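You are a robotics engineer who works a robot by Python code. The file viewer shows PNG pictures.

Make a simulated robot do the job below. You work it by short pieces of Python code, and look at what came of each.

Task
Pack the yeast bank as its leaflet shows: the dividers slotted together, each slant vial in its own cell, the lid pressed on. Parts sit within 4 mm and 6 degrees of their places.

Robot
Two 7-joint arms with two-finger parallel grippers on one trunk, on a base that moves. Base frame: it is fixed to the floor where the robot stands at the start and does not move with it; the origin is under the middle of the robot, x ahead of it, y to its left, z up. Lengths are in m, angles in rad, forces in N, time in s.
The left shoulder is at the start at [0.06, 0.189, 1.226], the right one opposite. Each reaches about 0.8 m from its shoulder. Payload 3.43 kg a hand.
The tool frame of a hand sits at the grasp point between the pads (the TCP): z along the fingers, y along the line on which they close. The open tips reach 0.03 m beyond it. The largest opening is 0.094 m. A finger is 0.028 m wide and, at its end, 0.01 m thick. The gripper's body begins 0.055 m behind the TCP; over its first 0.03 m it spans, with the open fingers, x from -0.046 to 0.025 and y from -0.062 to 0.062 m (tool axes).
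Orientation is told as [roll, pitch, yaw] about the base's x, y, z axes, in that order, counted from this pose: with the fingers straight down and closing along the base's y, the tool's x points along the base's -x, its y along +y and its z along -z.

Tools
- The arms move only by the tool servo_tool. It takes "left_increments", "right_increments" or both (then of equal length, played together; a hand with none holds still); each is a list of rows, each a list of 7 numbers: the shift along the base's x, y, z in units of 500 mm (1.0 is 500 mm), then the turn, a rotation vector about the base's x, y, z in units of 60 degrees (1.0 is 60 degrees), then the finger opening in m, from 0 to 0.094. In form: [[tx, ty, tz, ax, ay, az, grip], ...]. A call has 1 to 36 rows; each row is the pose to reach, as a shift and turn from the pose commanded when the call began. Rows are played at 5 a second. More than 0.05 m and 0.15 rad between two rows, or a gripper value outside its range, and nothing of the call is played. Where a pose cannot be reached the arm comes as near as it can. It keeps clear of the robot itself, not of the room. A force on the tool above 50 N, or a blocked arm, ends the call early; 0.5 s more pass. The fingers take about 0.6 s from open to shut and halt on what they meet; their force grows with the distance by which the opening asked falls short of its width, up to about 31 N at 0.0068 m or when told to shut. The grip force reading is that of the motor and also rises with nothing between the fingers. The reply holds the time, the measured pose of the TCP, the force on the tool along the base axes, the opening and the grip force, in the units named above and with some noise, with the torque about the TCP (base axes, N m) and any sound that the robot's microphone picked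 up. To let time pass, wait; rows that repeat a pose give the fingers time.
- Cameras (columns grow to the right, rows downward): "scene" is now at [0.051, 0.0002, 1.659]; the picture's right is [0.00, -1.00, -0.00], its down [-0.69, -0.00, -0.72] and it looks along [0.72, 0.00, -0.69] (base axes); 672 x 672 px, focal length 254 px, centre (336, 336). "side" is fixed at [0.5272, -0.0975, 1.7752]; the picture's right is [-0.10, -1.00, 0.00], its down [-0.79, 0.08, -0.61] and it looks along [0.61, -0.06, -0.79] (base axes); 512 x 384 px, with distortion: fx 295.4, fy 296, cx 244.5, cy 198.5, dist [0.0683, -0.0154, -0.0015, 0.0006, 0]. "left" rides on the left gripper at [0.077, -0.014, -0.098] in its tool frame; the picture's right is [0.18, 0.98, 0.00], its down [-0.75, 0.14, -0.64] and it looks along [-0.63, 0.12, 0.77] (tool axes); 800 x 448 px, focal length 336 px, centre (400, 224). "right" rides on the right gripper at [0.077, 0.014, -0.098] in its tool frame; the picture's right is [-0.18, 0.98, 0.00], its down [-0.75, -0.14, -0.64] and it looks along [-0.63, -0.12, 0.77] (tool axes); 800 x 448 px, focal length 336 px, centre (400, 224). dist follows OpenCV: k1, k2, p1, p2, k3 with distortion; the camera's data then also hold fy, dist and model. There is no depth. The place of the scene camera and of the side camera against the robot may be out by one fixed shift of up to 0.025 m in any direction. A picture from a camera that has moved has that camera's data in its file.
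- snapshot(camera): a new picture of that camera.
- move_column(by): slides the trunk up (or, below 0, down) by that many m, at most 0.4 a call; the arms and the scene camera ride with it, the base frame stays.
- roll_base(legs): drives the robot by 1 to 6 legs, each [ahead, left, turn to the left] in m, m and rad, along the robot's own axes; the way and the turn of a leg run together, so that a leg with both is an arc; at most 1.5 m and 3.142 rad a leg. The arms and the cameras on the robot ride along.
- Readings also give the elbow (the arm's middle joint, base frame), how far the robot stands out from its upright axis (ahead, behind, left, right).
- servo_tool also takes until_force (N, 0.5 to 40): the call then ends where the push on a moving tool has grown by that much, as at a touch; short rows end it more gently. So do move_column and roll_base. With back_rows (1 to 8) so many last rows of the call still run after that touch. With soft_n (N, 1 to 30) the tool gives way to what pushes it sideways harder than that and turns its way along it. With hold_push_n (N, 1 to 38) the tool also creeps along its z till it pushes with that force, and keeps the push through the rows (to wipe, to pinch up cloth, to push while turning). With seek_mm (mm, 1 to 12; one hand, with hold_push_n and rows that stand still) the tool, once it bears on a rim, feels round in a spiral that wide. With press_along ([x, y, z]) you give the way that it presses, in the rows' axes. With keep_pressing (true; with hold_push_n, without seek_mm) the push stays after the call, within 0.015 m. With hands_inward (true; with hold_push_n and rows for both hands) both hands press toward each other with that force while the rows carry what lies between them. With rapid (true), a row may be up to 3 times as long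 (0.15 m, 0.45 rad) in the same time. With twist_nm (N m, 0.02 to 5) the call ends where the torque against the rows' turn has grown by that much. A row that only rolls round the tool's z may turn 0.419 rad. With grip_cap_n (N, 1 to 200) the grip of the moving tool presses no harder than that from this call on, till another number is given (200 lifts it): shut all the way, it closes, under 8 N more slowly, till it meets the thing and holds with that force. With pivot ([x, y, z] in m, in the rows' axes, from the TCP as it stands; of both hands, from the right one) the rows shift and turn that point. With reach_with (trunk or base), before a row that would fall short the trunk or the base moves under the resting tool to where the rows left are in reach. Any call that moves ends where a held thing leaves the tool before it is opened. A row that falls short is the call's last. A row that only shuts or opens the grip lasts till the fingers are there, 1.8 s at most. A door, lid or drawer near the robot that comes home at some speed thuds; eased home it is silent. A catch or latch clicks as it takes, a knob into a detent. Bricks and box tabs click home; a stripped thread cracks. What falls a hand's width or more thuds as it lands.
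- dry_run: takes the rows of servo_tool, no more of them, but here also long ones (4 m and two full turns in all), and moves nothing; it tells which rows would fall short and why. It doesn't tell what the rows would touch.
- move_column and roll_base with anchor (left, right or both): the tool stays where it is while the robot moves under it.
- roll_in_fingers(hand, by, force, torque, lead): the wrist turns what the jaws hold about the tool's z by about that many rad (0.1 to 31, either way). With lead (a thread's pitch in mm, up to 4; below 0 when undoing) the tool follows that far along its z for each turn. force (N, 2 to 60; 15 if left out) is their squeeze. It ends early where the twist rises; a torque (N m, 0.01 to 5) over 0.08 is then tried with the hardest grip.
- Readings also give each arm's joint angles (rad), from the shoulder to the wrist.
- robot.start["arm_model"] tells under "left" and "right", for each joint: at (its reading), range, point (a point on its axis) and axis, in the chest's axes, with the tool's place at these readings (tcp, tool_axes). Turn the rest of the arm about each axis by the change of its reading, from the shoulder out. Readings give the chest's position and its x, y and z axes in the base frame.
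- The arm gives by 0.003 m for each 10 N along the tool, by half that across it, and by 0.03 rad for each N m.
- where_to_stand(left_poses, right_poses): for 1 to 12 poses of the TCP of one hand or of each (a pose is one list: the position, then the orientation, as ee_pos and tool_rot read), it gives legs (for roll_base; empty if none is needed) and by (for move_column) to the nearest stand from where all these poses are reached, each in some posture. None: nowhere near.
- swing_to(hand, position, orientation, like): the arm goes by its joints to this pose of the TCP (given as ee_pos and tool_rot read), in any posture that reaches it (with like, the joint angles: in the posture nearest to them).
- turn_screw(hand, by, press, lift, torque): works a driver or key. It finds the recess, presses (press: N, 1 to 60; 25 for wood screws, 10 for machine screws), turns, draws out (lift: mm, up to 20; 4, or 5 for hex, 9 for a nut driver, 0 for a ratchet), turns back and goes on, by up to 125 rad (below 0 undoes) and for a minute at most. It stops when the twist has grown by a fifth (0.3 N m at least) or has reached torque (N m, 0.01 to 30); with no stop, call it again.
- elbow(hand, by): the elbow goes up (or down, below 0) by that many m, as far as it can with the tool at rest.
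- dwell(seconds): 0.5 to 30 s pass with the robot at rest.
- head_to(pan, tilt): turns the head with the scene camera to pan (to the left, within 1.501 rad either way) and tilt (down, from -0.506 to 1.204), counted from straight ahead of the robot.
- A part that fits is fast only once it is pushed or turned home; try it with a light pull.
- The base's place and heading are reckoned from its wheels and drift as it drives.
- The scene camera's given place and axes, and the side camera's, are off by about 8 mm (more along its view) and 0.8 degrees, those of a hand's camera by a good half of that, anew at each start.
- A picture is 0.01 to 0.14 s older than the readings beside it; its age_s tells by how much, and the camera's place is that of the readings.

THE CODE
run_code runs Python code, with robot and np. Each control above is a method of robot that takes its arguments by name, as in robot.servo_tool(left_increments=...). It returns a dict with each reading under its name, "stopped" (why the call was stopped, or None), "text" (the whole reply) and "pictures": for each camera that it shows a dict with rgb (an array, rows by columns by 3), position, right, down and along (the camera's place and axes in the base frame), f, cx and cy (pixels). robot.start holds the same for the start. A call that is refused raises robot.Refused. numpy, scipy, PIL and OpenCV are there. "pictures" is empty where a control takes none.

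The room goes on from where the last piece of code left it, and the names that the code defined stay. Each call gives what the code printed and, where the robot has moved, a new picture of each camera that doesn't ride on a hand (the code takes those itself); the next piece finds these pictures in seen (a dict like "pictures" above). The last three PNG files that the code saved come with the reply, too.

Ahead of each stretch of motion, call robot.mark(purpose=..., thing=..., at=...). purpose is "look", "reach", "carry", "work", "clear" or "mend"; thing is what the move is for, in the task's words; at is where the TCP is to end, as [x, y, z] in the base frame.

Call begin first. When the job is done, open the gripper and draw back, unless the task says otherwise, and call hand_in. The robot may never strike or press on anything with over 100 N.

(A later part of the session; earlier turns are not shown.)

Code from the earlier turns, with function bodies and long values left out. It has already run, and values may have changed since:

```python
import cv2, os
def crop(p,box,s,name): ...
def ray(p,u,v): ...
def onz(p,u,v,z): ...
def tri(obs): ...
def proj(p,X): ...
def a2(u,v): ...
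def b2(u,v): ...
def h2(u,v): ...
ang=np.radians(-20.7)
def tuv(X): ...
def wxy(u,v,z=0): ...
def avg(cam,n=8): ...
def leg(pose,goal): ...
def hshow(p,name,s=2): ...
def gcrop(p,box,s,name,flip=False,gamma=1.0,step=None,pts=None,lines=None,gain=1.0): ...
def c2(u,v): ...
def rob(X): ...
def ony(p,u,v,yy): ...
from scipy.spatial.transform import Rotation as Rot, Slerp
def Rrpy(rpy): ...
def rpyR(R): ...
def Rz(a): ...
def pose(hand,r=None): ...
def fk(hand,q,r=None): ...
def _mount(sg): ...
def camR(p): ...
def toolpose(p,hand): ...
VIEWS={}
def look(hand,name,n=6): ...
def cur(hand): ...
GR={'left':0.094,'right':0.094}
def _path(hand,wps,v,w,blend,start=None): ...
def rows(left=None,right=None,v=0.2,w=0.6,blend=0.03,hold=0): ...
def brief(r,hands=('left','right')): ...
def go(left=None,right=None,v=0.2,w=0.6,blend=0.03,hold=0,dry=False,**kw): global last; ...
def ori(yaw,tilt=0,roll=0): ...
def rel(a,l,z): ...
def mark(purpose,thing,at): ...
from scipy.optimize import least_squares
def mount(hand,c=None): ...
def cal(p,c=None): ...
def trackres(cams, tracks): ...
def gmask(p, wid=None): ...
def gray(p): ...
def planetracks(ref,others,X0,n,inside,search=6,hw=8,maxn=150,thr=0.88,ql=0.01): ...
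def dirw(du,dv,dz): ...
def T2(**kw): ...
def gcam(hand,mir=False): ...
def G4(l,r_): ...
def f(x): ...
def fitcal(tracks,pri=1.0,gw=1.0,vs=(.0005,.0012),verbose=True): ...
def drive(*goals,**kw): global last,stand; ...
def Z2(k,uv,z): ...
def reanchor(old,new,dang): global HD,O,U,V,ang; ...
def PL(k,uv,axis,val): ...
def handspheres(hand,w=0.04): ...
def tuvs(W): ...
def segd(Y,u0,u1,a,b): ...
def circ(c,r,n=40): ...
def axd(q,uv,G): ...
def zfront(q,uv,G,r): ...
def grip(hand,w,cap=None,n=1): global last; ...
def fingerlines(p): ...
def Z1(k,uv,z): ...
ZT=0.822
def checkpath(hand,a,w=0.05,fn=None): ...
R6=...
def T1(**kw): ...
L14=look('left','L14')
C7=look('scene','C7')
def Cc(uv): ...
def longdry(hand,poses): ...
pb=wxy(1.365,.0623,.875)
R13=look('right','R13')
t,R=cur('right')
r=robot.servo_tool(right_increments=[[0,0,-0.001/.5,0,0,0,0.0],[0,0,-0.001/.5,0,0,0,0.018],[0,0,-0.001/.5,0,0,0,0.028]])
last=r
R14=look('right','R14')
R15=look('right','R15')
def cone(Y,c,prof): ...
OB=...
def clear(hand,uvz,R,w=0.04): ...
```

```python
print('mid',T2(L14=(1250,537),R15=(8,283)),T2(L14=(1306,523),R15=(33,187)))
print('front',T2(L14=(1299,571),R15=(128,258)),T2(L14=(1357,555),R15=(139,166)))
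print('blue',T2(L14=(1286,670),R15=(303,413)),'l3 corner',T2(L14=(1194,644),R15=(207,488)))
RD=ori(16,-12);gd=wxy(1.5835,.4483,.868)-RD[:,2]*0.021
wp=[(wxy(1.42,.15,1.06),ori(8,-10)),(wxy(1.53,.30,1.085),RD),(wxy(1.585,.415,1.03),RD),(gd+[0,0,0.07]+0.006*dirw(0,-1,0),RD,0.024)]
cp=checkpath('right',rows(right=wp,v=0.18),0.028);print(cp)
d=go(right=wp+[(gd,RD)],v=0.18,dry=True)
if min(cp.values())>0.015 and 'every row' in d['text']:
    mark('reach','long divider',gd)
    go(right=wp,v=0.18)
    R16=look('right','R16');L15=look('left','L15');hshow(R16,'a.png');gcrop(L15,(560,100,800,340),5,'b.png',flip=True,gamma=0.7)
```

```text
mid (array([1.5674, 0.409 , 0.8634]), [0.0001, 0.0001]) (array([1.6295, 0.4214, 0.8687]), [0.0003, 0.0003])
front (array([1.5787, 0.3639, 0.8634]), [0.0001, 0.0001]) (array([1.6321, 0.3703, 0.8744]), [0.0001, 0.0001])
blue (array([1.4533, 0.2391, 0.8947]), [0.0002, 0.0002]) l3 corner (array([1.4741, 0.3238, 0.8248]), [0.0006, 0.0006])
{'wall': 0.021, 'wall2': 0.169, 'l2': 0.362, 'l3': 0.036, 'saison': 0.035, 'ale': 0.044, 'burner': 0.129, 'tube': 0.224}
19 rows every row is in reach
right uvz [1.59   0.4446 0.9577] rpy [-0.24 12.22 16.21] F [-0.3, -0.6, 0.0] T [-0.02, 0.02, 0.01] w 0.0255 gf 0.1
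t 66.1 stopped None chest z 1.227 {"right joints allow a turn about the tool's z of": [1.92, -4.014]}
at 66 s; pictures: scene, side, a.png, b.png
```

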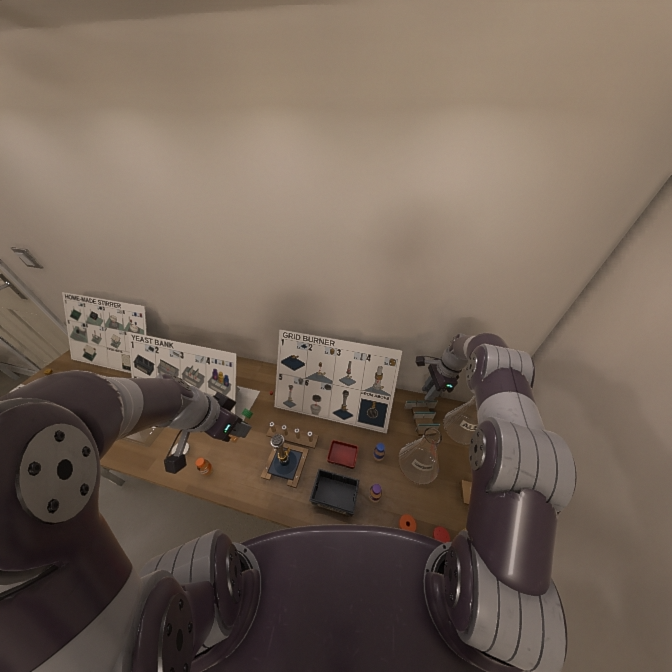

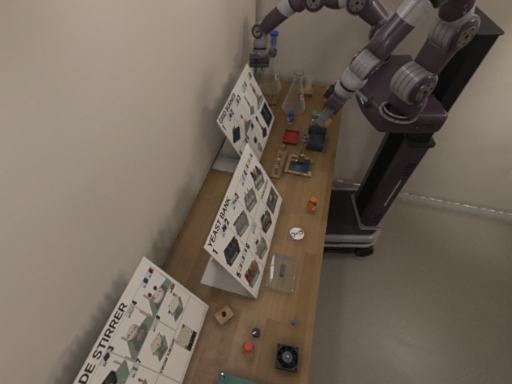

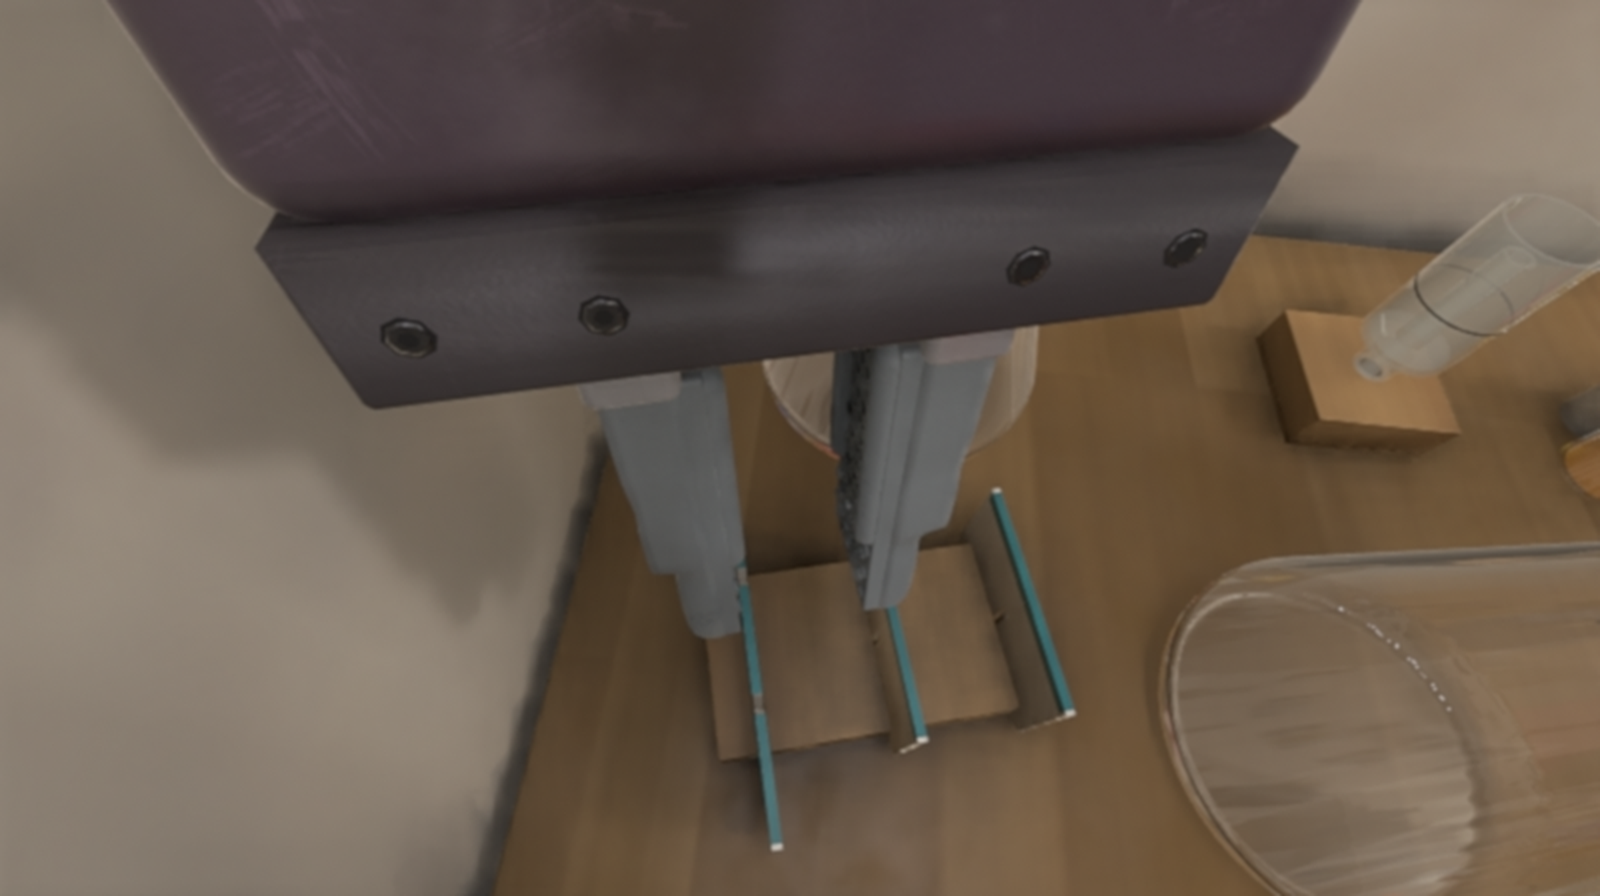

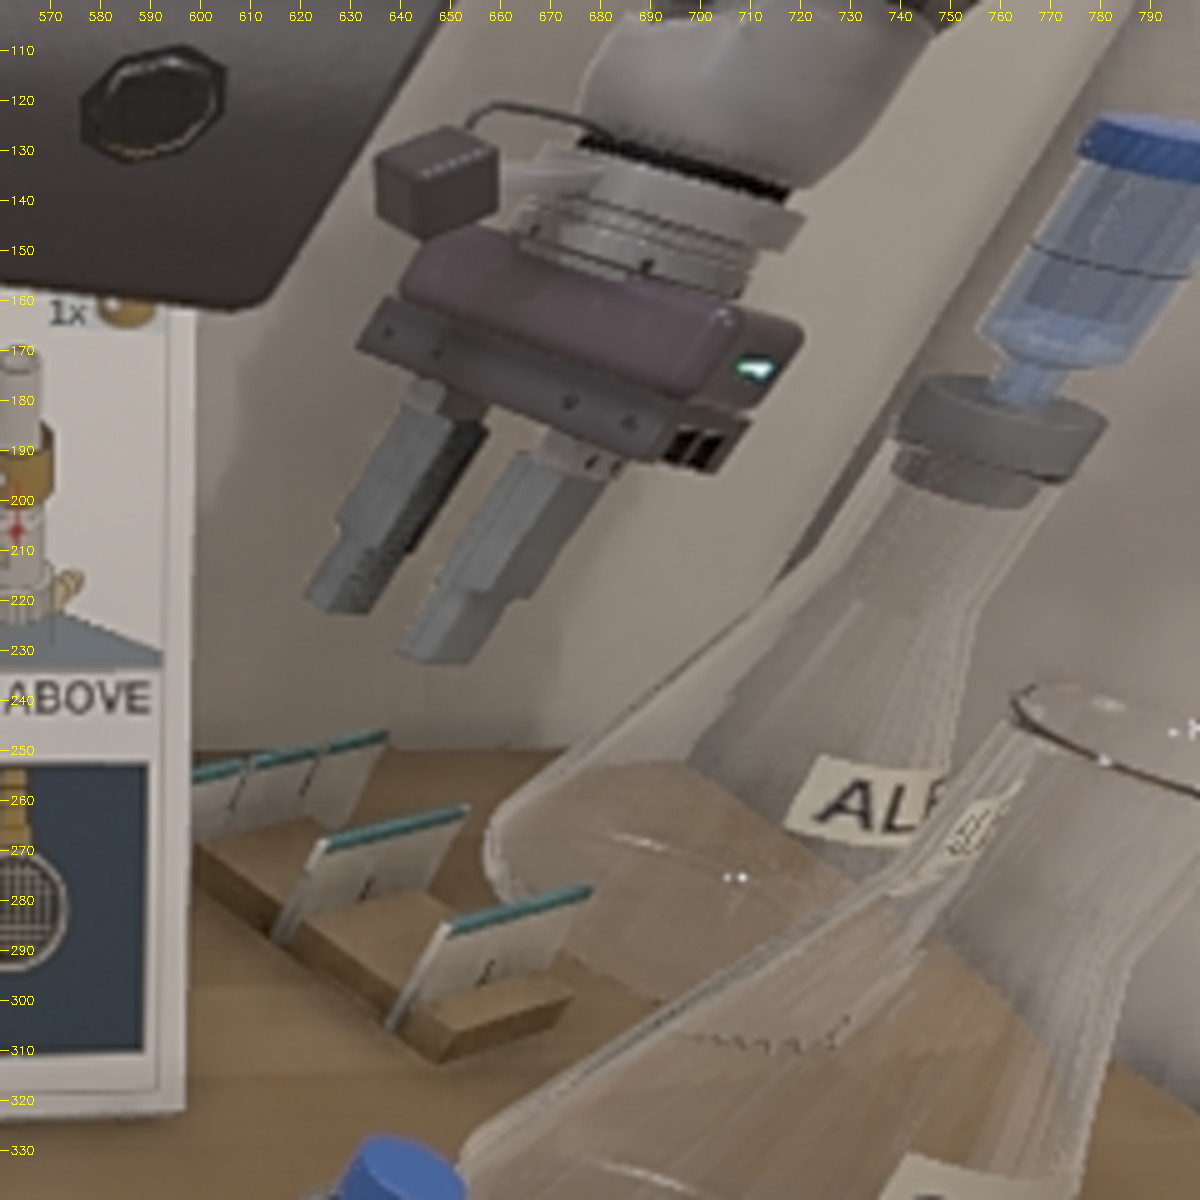

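```python
gcrop(R16,(340,230,560,440),6,'a.png',flip=True,gamma=0.7)
print('front near',T1(L15=(648.3,284.8),R16=(534.8,357),R15=(64,130)),'far',T1(L15=(677.8,277.2),R16=(498.2,245),R15=(69.5,82.5)))
print('mid near',T1(L15=(623.6,268.2),R16=(461.2,370.3),R15=(3.5,143)))
print('slots',T1(L15=(610.3,251.8),R16=(379.3,351.5)),T1(L15=(624.2,249),R16=(371.5,288.5)))
print('front bottom near',T1(L15=(637.6,305.3),R16=(511,364),R15=(99,164.5)))
for z in (0.868,):
    P_=np.array([Z1('R16',a,z) for a in ((388.5,424.3),(379.3,351.5),(371.5,288.5),(461.2,370.3),(445.7,305),(534.8,357),(498.2,245))]);print(P_)
    for a,b in ((0,2),(3,4),(5,6)):d=P_[b]-P_[a];print(np.linalg.norm(d),np.degrees(np.arctan2(d[1],d[0])))
print('table back',Z2('R16',(605,470),ZT),Z2('R16',(495,890),ZT))
```

```text
front near (array([1.5685, 0.3566, 0.8697]), [0.001, 0.0004, 0.0013]) far (array([1.6389, 0.3759, 0.8698]), [0.0006, 0.0, 0.0006])
mid near (array([1.5566, 0.4001, 0.8698]), [0.001, 0.0004, 0.0014])
slots (array([1.5616, 0.4477, 0.8713]), [0.0007, 0.0007]) (array([1.5984, 0.458 , 0.8701]), [0.0003, 0.0003])
front bottom near (array([1.5688, 0.3564, 0.8257]), [0.0001, 0.0001, 0.0002])
[[1.5255 0.4386 0.868 ]
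 [1.5615 0.4483 0.868 ]
 [1.5988 0.4583 0.868 ]
 [1.5564 0.3999 0.868 ]
 [1.5935 0.4103 0.868 ]
 [1.5684 0.3562 0.868 ]
 [1.6398 0.3753 0.868 ]]
0.07591936307344717 15.083130190120743
0.03853316014933559 15.667245236427227
0.07395139024009108 14.979013387067134
table back [1.6523 0.5262 0.822 ] [1.5036 0.5249 0.822 ]
at 66 s; pictures: a.png
```

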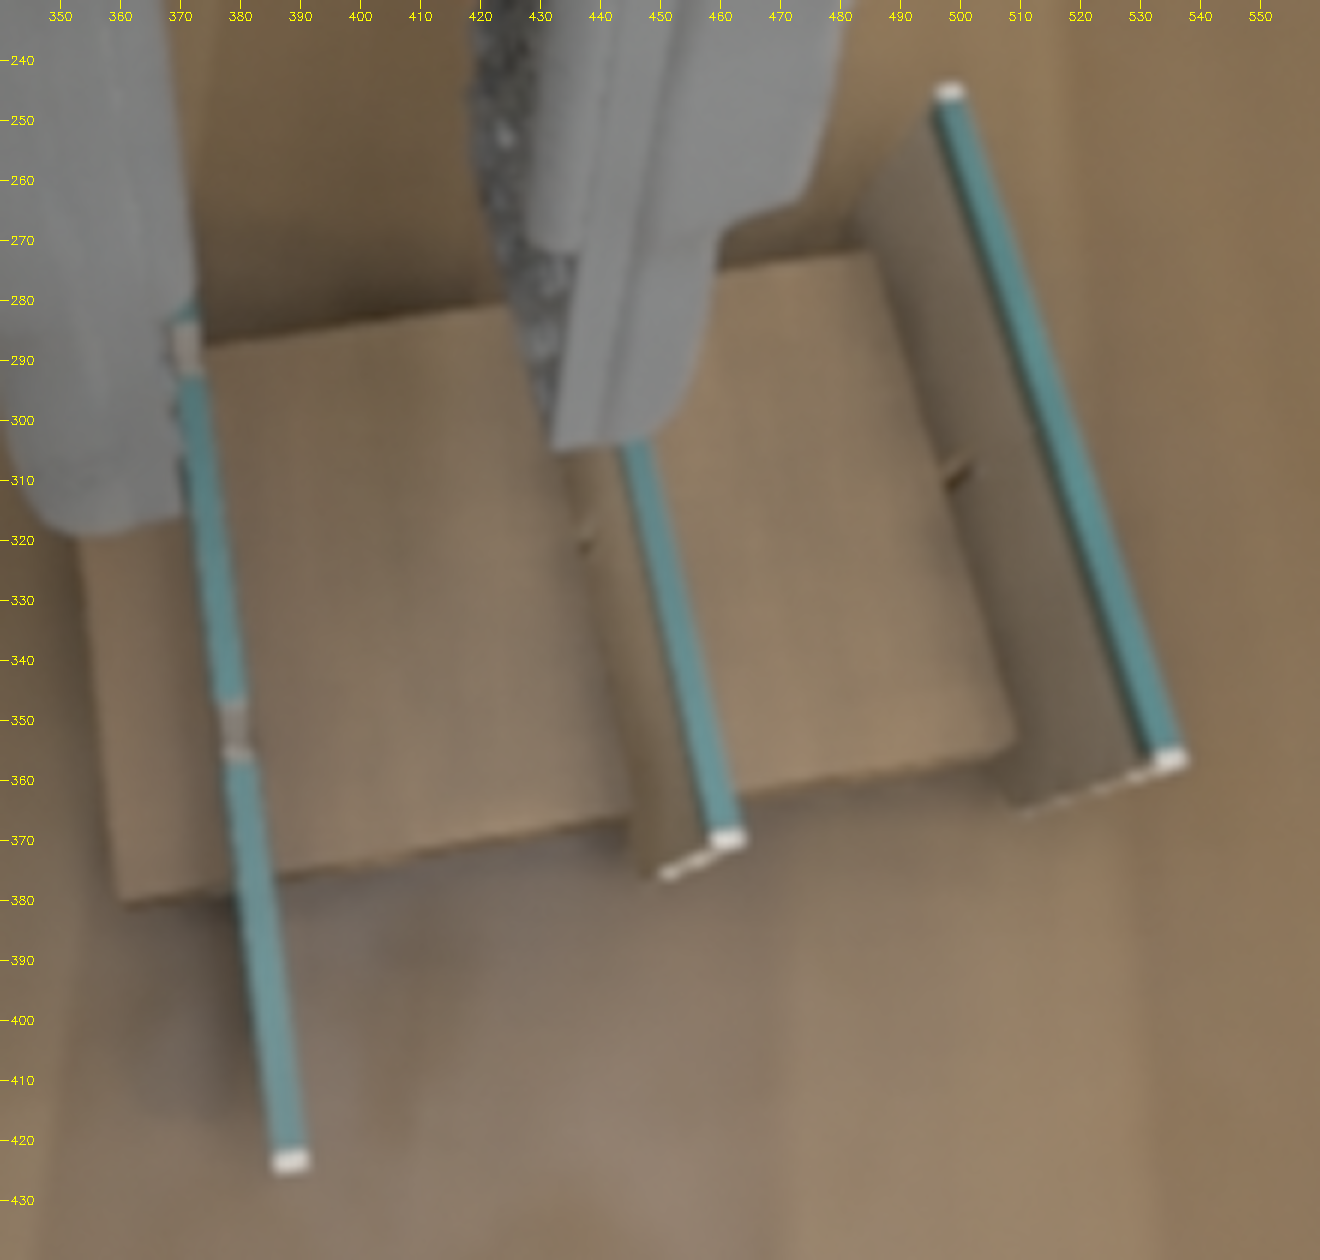

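```python
RD=ori(15,-12);gd=wxy(1.580,.453,.8598)-RD[:,2]*0.020
print(clear('right',tuv(gd),RD,.025))
mark('reach','long divider',gd)
go(right=[(gd+[0,0,0.04],RD),(gd,RD)],v=0.07,blend=0.015)
R17=look('right','R17')
if last['stopped'] is None and np.linalg.norm(last['right_contact_force'])<3:
    grip('right',0.0,n=2)
R18=look('right','R18');L16=look('left','L16')
gcrop(R17,(320,180,500,448),4,'a.png',flip=True,gamma=0.7);gcrop(R18,(320,180,500,448),4,'b.png',flip=True,gamma=0.7);gcrop(L16,(560,130,800,340),4,'c.png',flip=True,gamma=0.7)
```

```text
{'wall': 0.011, 'wall2': 0.173, 'l2': 0.538, 'l3': 0.023, 'saison': 0.122, 'ale': 0.05, 'burner': 0.42, 'tube': 0.228}
right uvz [1.5816 0.4541 0.8794] rpy [ 0.08 12.08 14.72] F [0.1, 0.1, -0.1] T [0.02, 0.02, 0.01] w 0.0255 gf 0.1
t 68.1 stopped None chest z 1.227 {"right joints allow a turn about the tool's z of": [1.92, -4.014]}
right uvz [1.5819 0.4541 0.8793] rpy [ 0.01 12.09 14.72] F [-0.4, 0.1, -0.8] T [-0.02, 0.02, 0.04] w 0.0014 gf 31.6
t 68.9 stopped None chest z 1.227 {'left_mean force': [-0.11, -0.22, -0.59], 'right_mean force': [0.1, -0.27, 0.31], "right joints allow a turn about the tool's z of": [1.92, -4.014]}
at 69 s; pictures: scene, side, a.png, b.png, c.png
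```

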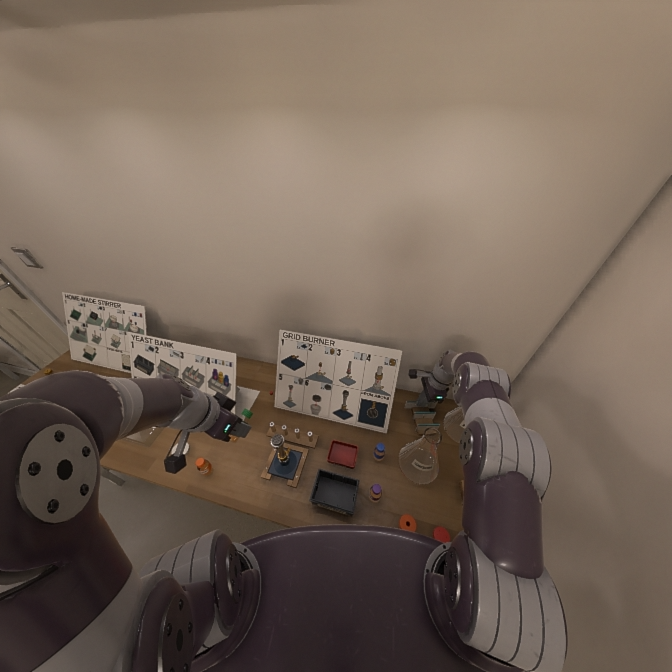

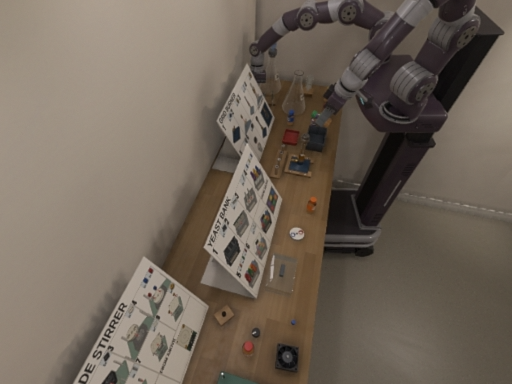

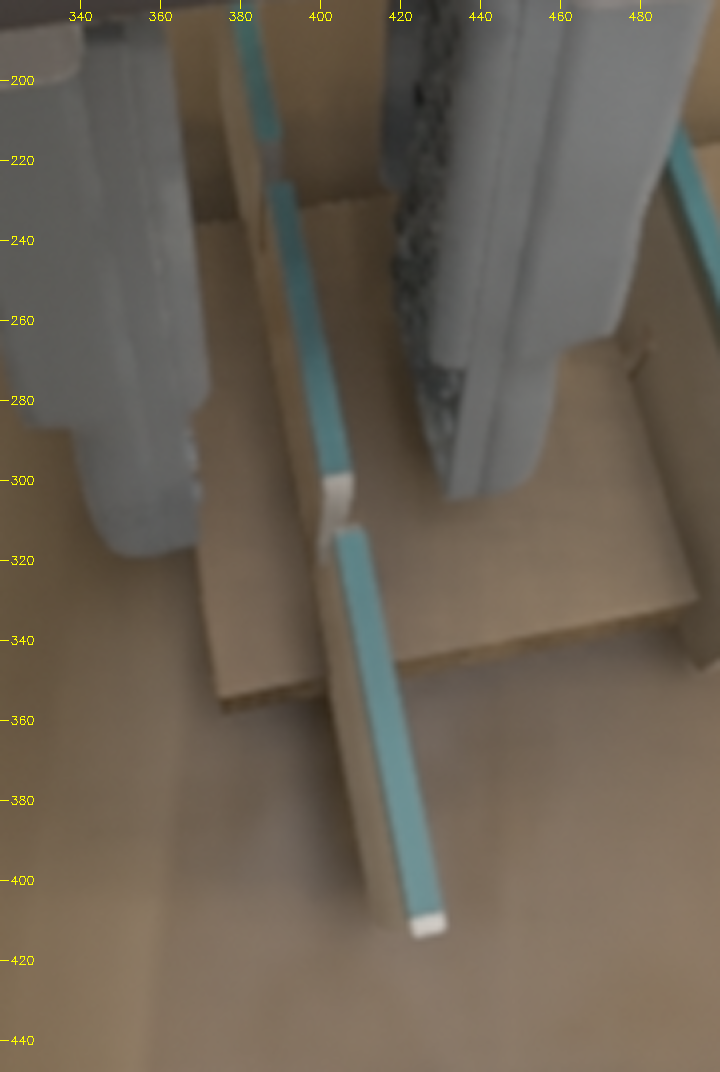

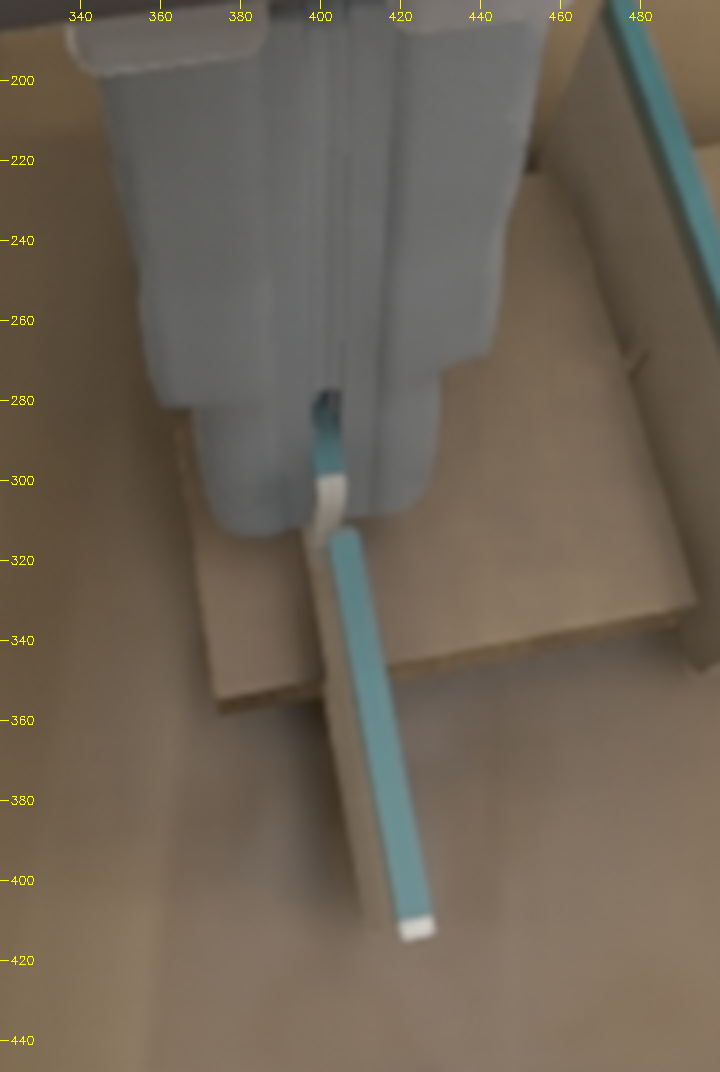

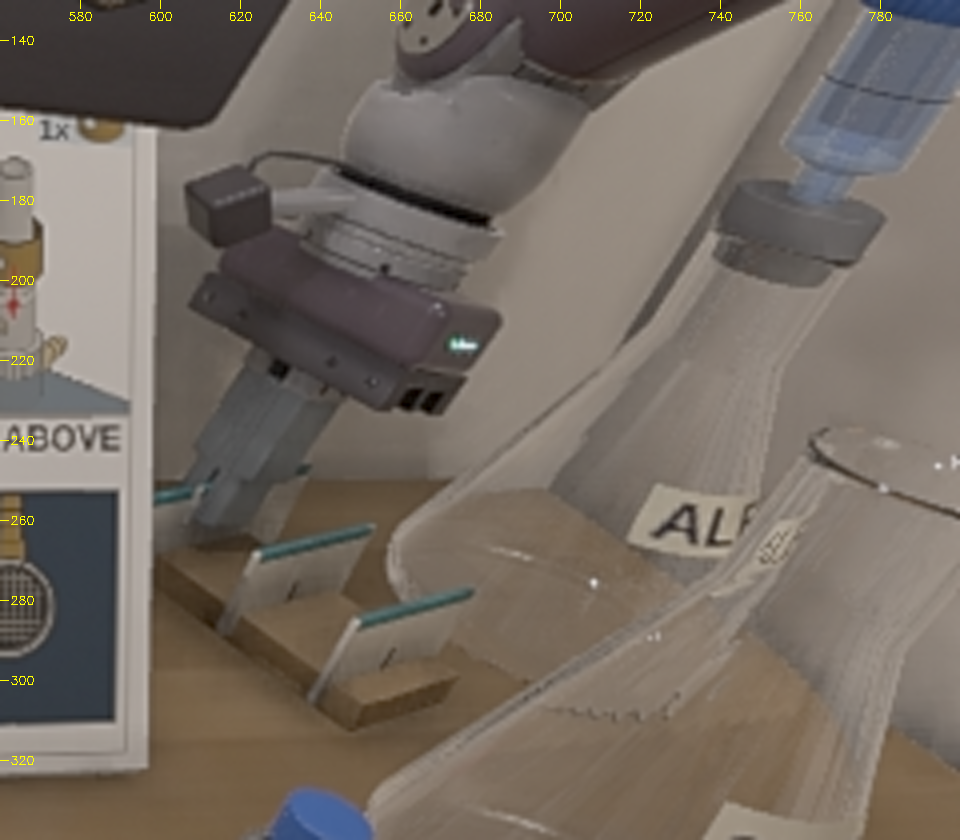

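```python
print(T1(R16=(388.5,425.3),R17=(427.3,413.7)),T1(R16=(379.3,351.7),R17=(405.6,305.4)),T1(R16=(371.5,288.2),R17=(388.8,220)))
print([Z1('R18',a,.8698) for a in ((424.6,414.7),(404,305.6))],[Z1('R17',a,.8698) for a in ((427.3,413.7),(405.6,305.4),(388.8,220),(404,298.5),(407.5,312.5))])
BC=wxy(1.345,.0985,0)
t,R=cur('right')
mark('carry','long divider',BC+[0,0,.883])
go(right=[(t+[0,0,0.035],R)],v=0.05)
R19=look('right','R19');gcrop(R19,(320,180,560,448),4,'a.png',flip=True,gamma=0.7)
dif=np.abs(gray(R19)[400:420,415:435]-gray(R18)[400:420,415:435]);print(cv2.matchTemplate(gray(R19)[395:425,410:440],gray(R18)[400:420,415:435],cv2.TM_CCOEFF_NORMED)[5,5])
gcrop(R14,(160,170,500,448),4,'b.png',flip=True,gamma=0.6,gain=1.5);gcrop(R15,(290,240,480,448),6,'c.png',flip=True,gamma=0.6,gain=1.5)
```

```text
(array([1.5246, 0.4384, 0.8699]), [0.0005, 0.0005]) (array([1.5617, 0.4481, 0.8647]), [0.0003, 0.0003]) (array([1.5996, 0.4583, 0.866 ]), [0.0002, 0.0002])
[array([1.5241, 0.4391, 0.8698]), array([1.5603, 0.4486, 0.8698])] [array([1.5242, 0.4382, 0.8698]), array([1.5602, 0.448 , 0.8698]), array([1.5974, 0.4579, 0.8698]), array([1.5628, 0.4488, 0.8698]), array([1.5575, 0.447 , 0.8698])]
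right uvz [1.5822 0.4536 0.9138] rpy [-0.03 12.   14.77] F [-1.2, 0.2, 0.0] T [0.0, -0.02, -0.02] w 0.0014 gf 30.9
t 70.6 stopped None chest z 1.227 {"right joints allow a turn about the tool's z of": [1.92, -4.014]}
0.3346179
at 71 s; pictures: scene, side, a.png, b.png, c.png
```

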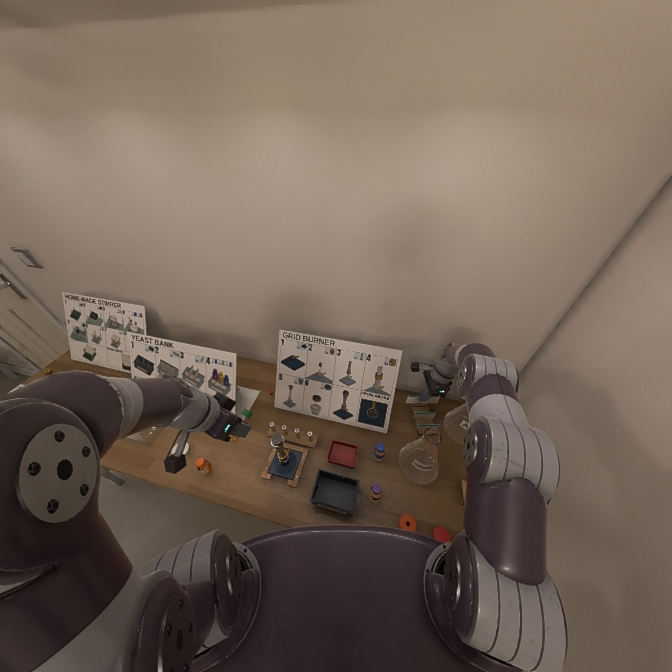

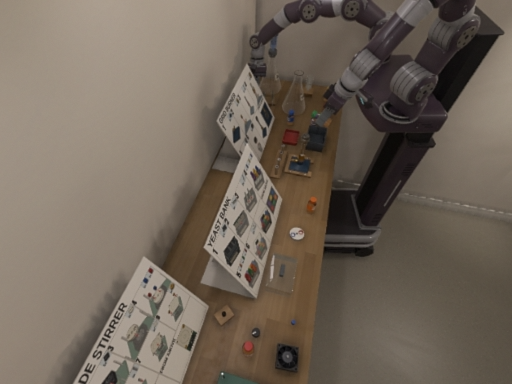

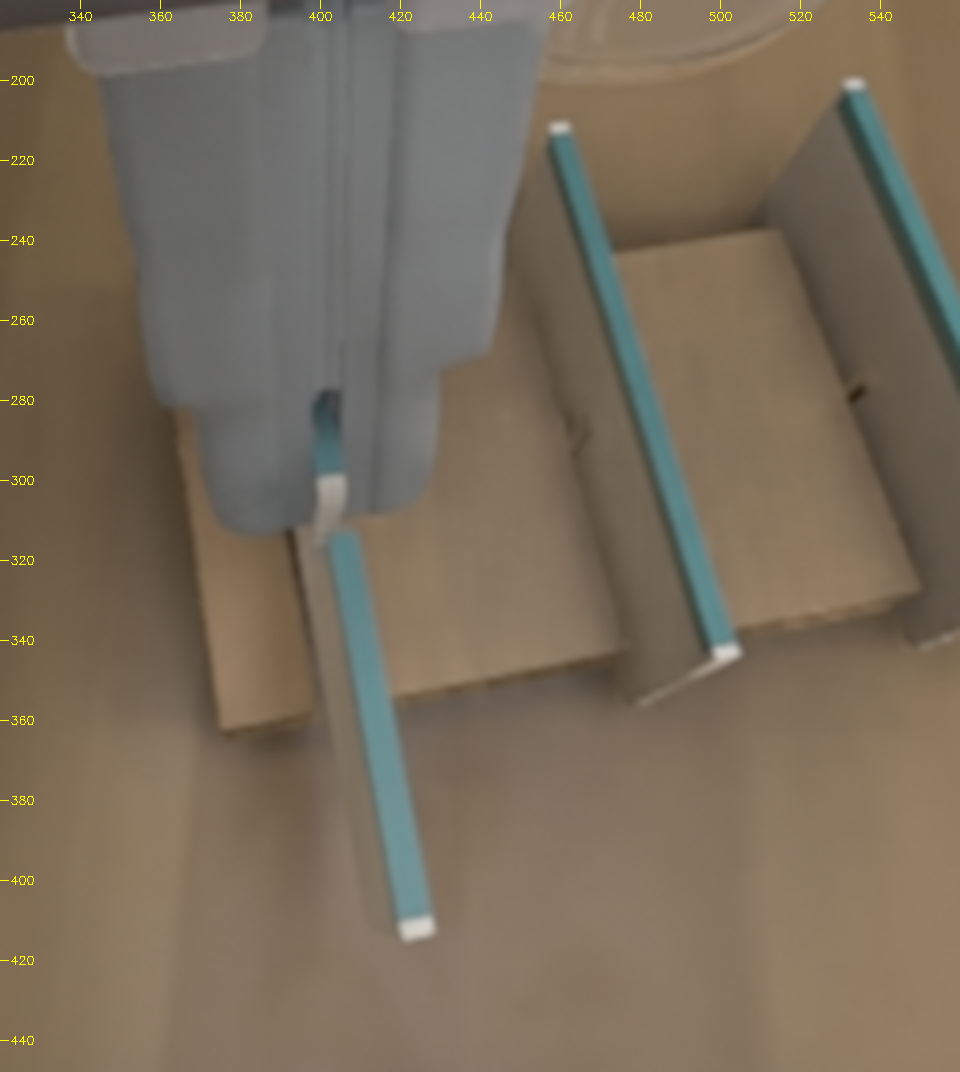

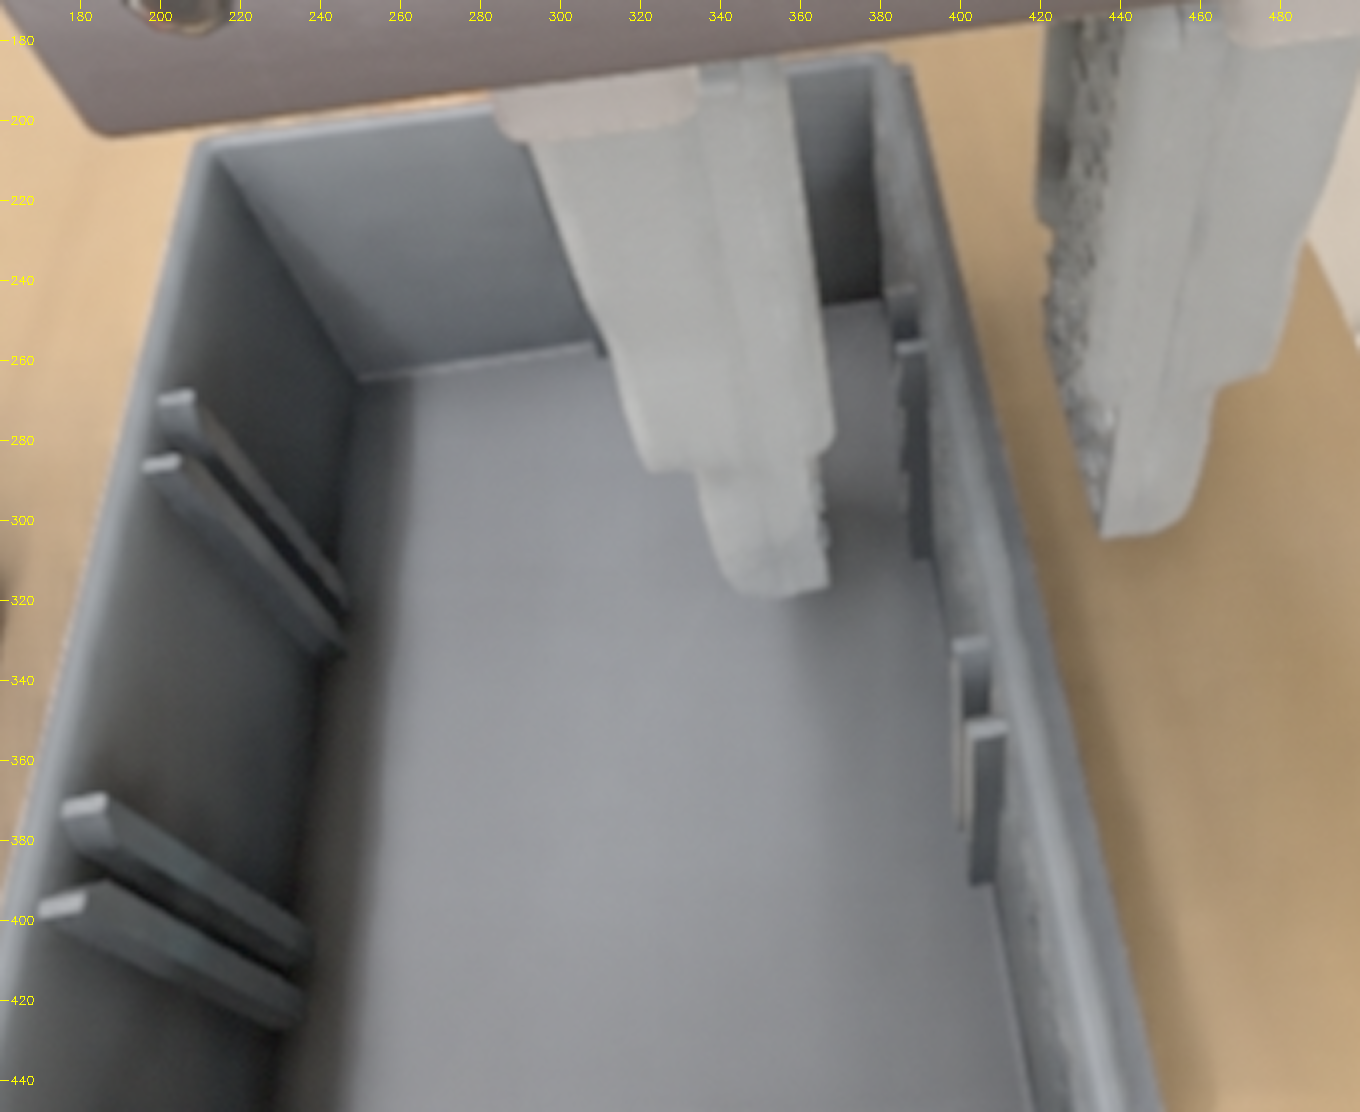

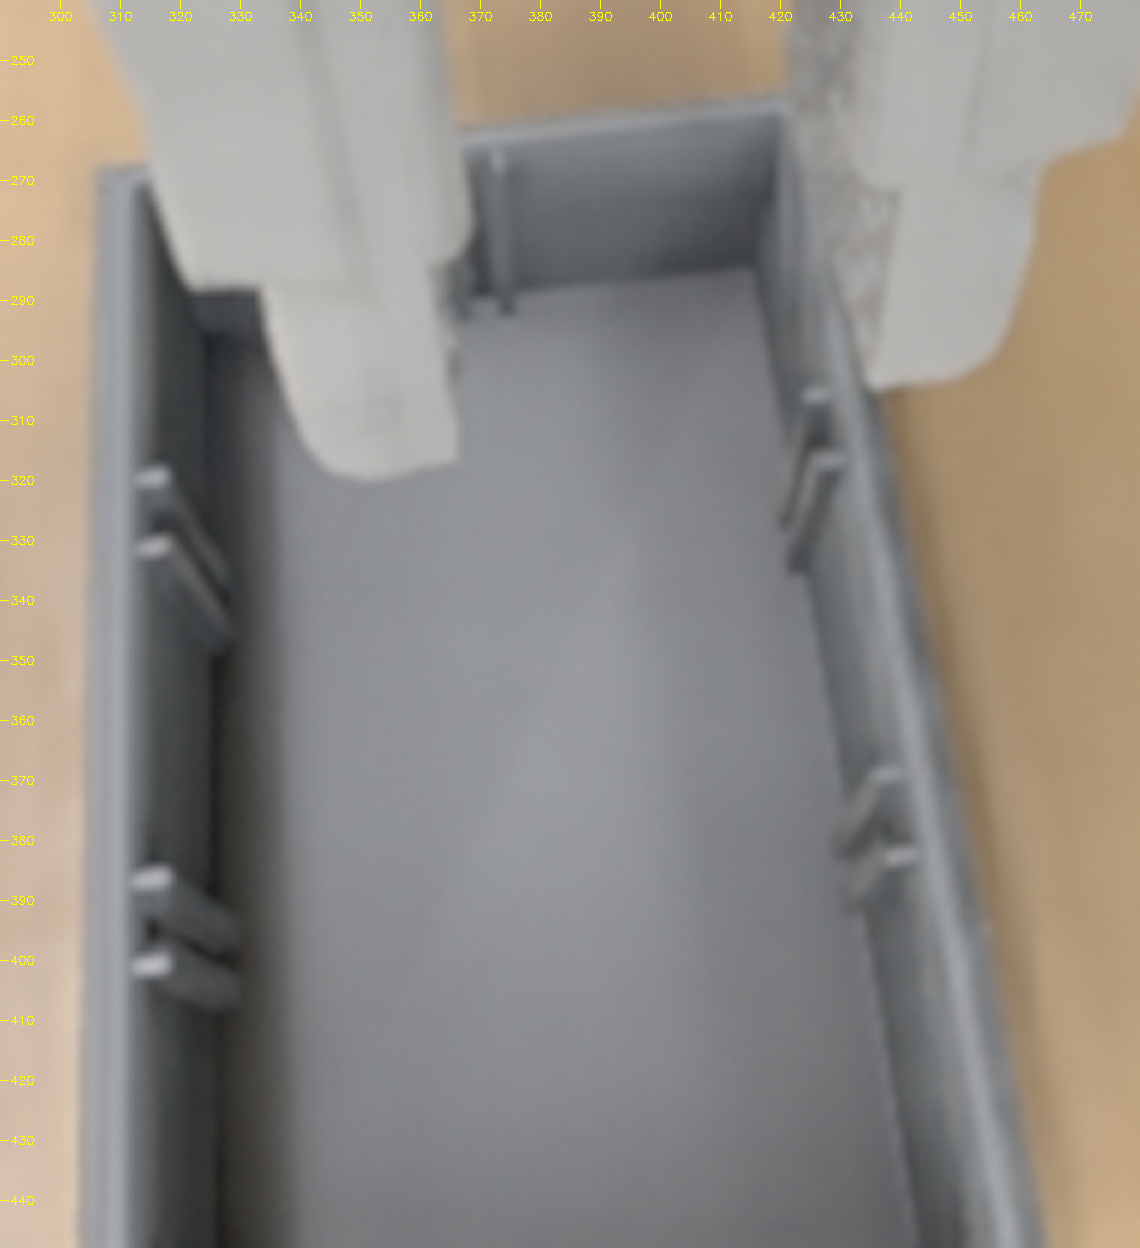

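```python
BP=dict(a=.0565,b=.0375,p=.038,q=.0035,e=.0018,h=.003,d=.045)
def bpt(n,B=None):
    B=B or BP;xs=[B['p']/2+B['q'],B['p']/2-B['q'],-B['p']/2+B['q'],-B['p']/2-B['q']]
    if n[0]=='B' and n[1].isdigit():return np.array([xs[int(n[1])],B['b']-B['e'],-B['h']])
    if n[0]=='F' and n[1].isdigit():return np.array([xs[int(n[1])],-B['b']+B['e'],-B['h']])
    sx=1 if n[-2]=='R' else -1;sy=1 if n[-1]=='B' else -1
    if n[:3]=='end':return np.array([sx*(B['a']-B['e']),sy*B['q'],-B['h']])
    if n[:3]=='rim':return np.array([sx*B['a'],sy*B['b'],0])
    if n[:3]=='flo':return np.array([sx*B['a'],sy*B['b'],-B['d']])
BO={'R14':dict(B0=(204,269.7),B1=(200.2,286),B2=(181,371.3),B3=(175.5,396.7),F0=(385.3,242.5),F1=(387.8,256.7),F2=(403,331.3),F3=(407,352.5),rimRB=(213.5,208),rimRF=(378,187),floRB=(249.5,264.3),floRF=(380,244.7)),
'R15':dict(B0=(315.3,319.5),B1=(315.5,331),B2=(315,386.5),B3=(315.2,400.8),F0=(426.2,305.7),F1=(427.8,316.5),F2=(437.7,369),F3=(439.8,382.7),endRF=(373,266.3),rimRF=(419.5,259),rimRB=(312.8,270.5),floRF=(416,284.5),floRB=(324,295.5)),
'R6':dict(B0=(273.3,297.5),B1=(272.5,309.7),B2=(268.8,368.2),B3=(268,384.3),F0=(398.7,277),F1=(400.7,287.8),F2=(412.8,341.2),F3=(415.8,355.3),rimRB=(274,249.5),rimRF=(392.3,232),rimLF=(437.5,432.5),floRB=(293,286)),
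'R4':dict(rimRB=(256,418.3),rimRF=(326.3,406.3),floRB=(268,427),F0=(325,443.3),endRB=(287.5,415),endRF=(294.5,413.8)),
'L4':dict(B3=(580.8,392),B2=(586.5,393),B1=(616.5,399.5),B0=(622.3,401),floRB=(636.5,424.5))}
def pcam(k,dl):
    q=cal(VIEWS[k]);Q=Rot.from_rotvec(dl[3:]).as_matrix()@camR(q);q['position']=q['position']+dl[:3];q['right'],q['down'],q['along']=Q.T;return q
def bw(pose_,X): return np.atleast_2d(X)@Rz(pose_[3]).T+pose_[:3]
def fitbox(groups,init,free=True,vs=(.0007,.0015)):
    ks=[k for g in groups for k in g];keys=list(BP);B0=np.array([BP[k] for k in keys]);ng=len(groups)
    def f(x):
        B=dict(zip(keys,x[:7]));res=[];j=0
        for gi,g in enumerate(groups):
            ps=x[7+4*gi:11+4*gi]
            for k in g:
                dl=x[7+4*ng+6*j:13+4*ng+6*j];j+=1
                res+=list((([800,448]-proj(pcam(k,dl),bw(ps,[bpt(n,B) for n in BO[k]])))-np.array(list(BO[k].values()))).ravel()/0.4)
        f.n=len(res)
        return np.r_[res,x[7+4*ng:]/np.tile([vs[0]]*3+[vs[1]]*3,len(ks)),(x[:7]-B0)/(0.01 if free else 1e-5),np.diff(x[9:7+4*ng:4])/0.001]
    s=least_squares(f,np.r_[B0,np.ravel(init),np.zeros(6*len(ks))],x_scale=1e-3,loss='soft_l1',f_scale=1.5)
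    print('rms px',np.sqrt((s.fun[:f.n]**2).mean())*.4,'max',np.abs(s.fun[:f.n]).max()*.4)
    if free:BP.update(zip(keys,s.x[:7]));print({k:round(v*1e3,2) for k,v in BP.items()})
    ps=s.x[7:7+4*ng].reshape(-1,4);dl=dict(zip(ks,s.x[7+4*ng:].reshape(-1,6)))
    for p_ in ps:print('box',tuv(p_[:3]),'yaw',np.degrees(p_[3]-ang).round(2))
    for k in ks:print(' ',k,(dl[k]*1e3).round(2))
    return ps,dl
X0=onz(cal(R6),800-340,448-325,.87)
ps,dl=fitbox([['R6','R4','L4'],['R14','R15']],[[*X0,ang+.02],[*BC[:2],.873,ang]]);BOX0=ps[0];BOX=ps[1]
# divider in the tool frame: origin top centre, X along it
DV=dict(o=R18['R'].T@(wxy(1.5788,.4535,.8698)-R18['t']),R=R18['R'].T@Rz(rpyR(R18['R'])[2]));DV['o'][1]=0;print(DV)
def place(obj,pos,yaw): R=Rz(yaw)@obj['R'].T;return pos-R@obj['o'],R
th,Rh=place(DV,BOX[:3]+[0,0,0.0445+0.008],BOX[3]);print(tuv(th))
wp=[(wxy(1.583,.44,.98),RD),(wxy(1.565,.385,1.10),RD),(wxy(1.50,.28,1.11),ori(12,-12)),(wxy(1.385,.135,1.04),ori(4,-12)),(th+[0,0,.035],Rh),(th,Rh)]
a=rows(right=wp,v=0.17);cp=checkpath('right',a,0.003);print(cp)
t0,Rs=cur('right');pts=DV['o']+np.array([[x,0,-.0445] for x in np.linspace(-.056,.056,9)])@DV['R'].T
print('divider-flask',min(cone(tuvs(t0+np.array(x[:3])*.5+pts@(Rot.from_rotvec(np.array(x[3:6])*np.pi/3).as_matrix()@Rs).T),*OB['saison']).min() for x in a['right_increments']))
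d=go(right=wp,v=0.17,dry=True)
```

```text
rms px 0.3694803524641394 max 1.742318091382515
{'a': np.float64(56.52), 'b': np.float64(37.12), 'p': np.float64(38.46), 'q': np.float64(3.64), 'e': np.float64(1.67), 'h': np.float64(0.11), 'd': np.float64(45.62)}
box [0.8144 0.4508 0.8711] yaw 1.23
box [1.347  0.0992 0.8708] yaw 0.08
  R6 [ 0.04  0.34 -0.1   0.71  0.23  0.78]
  R4 [-0.22 -0.14 -0.09 -0.57  0.33 -0.41]
  L4 [ 0.18 -0.19  0.04 -0.27  0.07 -0.52]
  R14 [ 0.45 -0.17 -0.1  -1.24 -0.07 -0.46]
  R15 [-0.45  0.17  0.25 -0.43  0.14  0.41]
{'o': array([0.0011, 0.    , 0.0099]), 'R': array([[-0.9778,  0.    ,  0.2094],
       [ 0.    ,  1.    ,  0.0002],
       [-0.2094,  0.0002, -0.9778]])}
[1.3502 0.0992 0.9328]
{'wall': 0.014, 'wall2': 0.174, 'l2': 0.337, 'l3': 0.02, 'saison': 0.068, 'ale': 0.05, 'burner': 0.095, 'tube': 0.23}
divider-flask 0.03306108272505241
21 rows every row is in reach
at 71 s; pictures: scene, side
```

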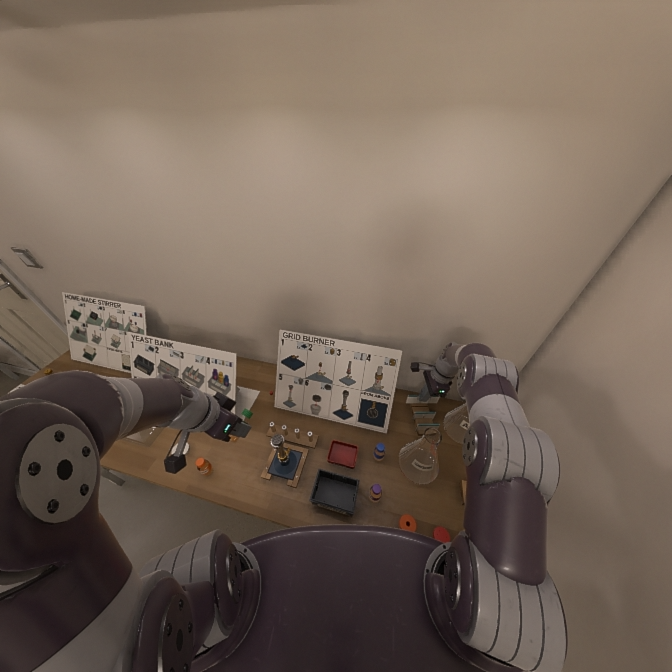

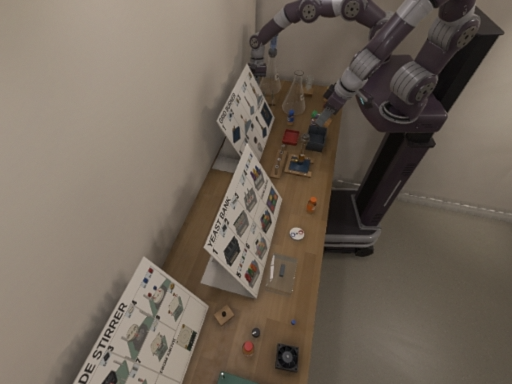

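```python
def place(obj,pos,yaw,pitch=0): R=Rz(yaw)@Rot.from_rotvec([0,np.radians(pitch),0]).as_matrix()@obj['R'].T;return pos-R@obj['o'],R
th,Rh=place(DV,bw(BOX,[-0.001,0,0.0445+0.009])[0],BOX[3],-2.5)
wp=wp[:-2]+[(th+[0,0,.035],Rh),(th,Rh)]
go(right=wp,v=0.17,hold=1)
R20=look('right','R20')
def boxlines(ps):
    a,b=BP['a'],BP['b'];return [bw(ps,[(a,b,0),(a,-b,0),(-a,-b,0),(-a,b,0),(a,b,0)])]
RN=['B0','B1','B2','B3','F0','F1','F2','F3','endLB','endLF','endRB','endRF']
def objw(p,obj,X): return p['t']+(obj['o']+np.atleast_2d(X)@obj['R'].T)@p['R'].T
gcrop(cal(R20),(310,200,520,448),5,'a.png',flip=True,gamma=0.6,gain=1.3,lines=boxlines(BOX)+[objw(R20,DV,[(0,0,0),(-.056,0,0),(-.056,0,-.0445),(0,0,-.0445)])],pts=bw(BOX,[bpt(n) for n in RN]))
gcrop(R20,(310,230,520,448),6,'b.png',flip=True,gamma=0.6,gain=1.3)
```

```text
right uvz [1.3485 0.0976 0.9354] rpy [0.14 9.42 0.34] F [0.3, 0.1, 0.3] T [-0.04, -0.03, 0.0] w 0.0014 gf 30.8
t 75.6 stopped None chest z 1.2252 {"right joints allow a turn about the tool's z of": [3.142, -5.236]}
at 76 s; pictures: scene, side, a.png, b.png
```

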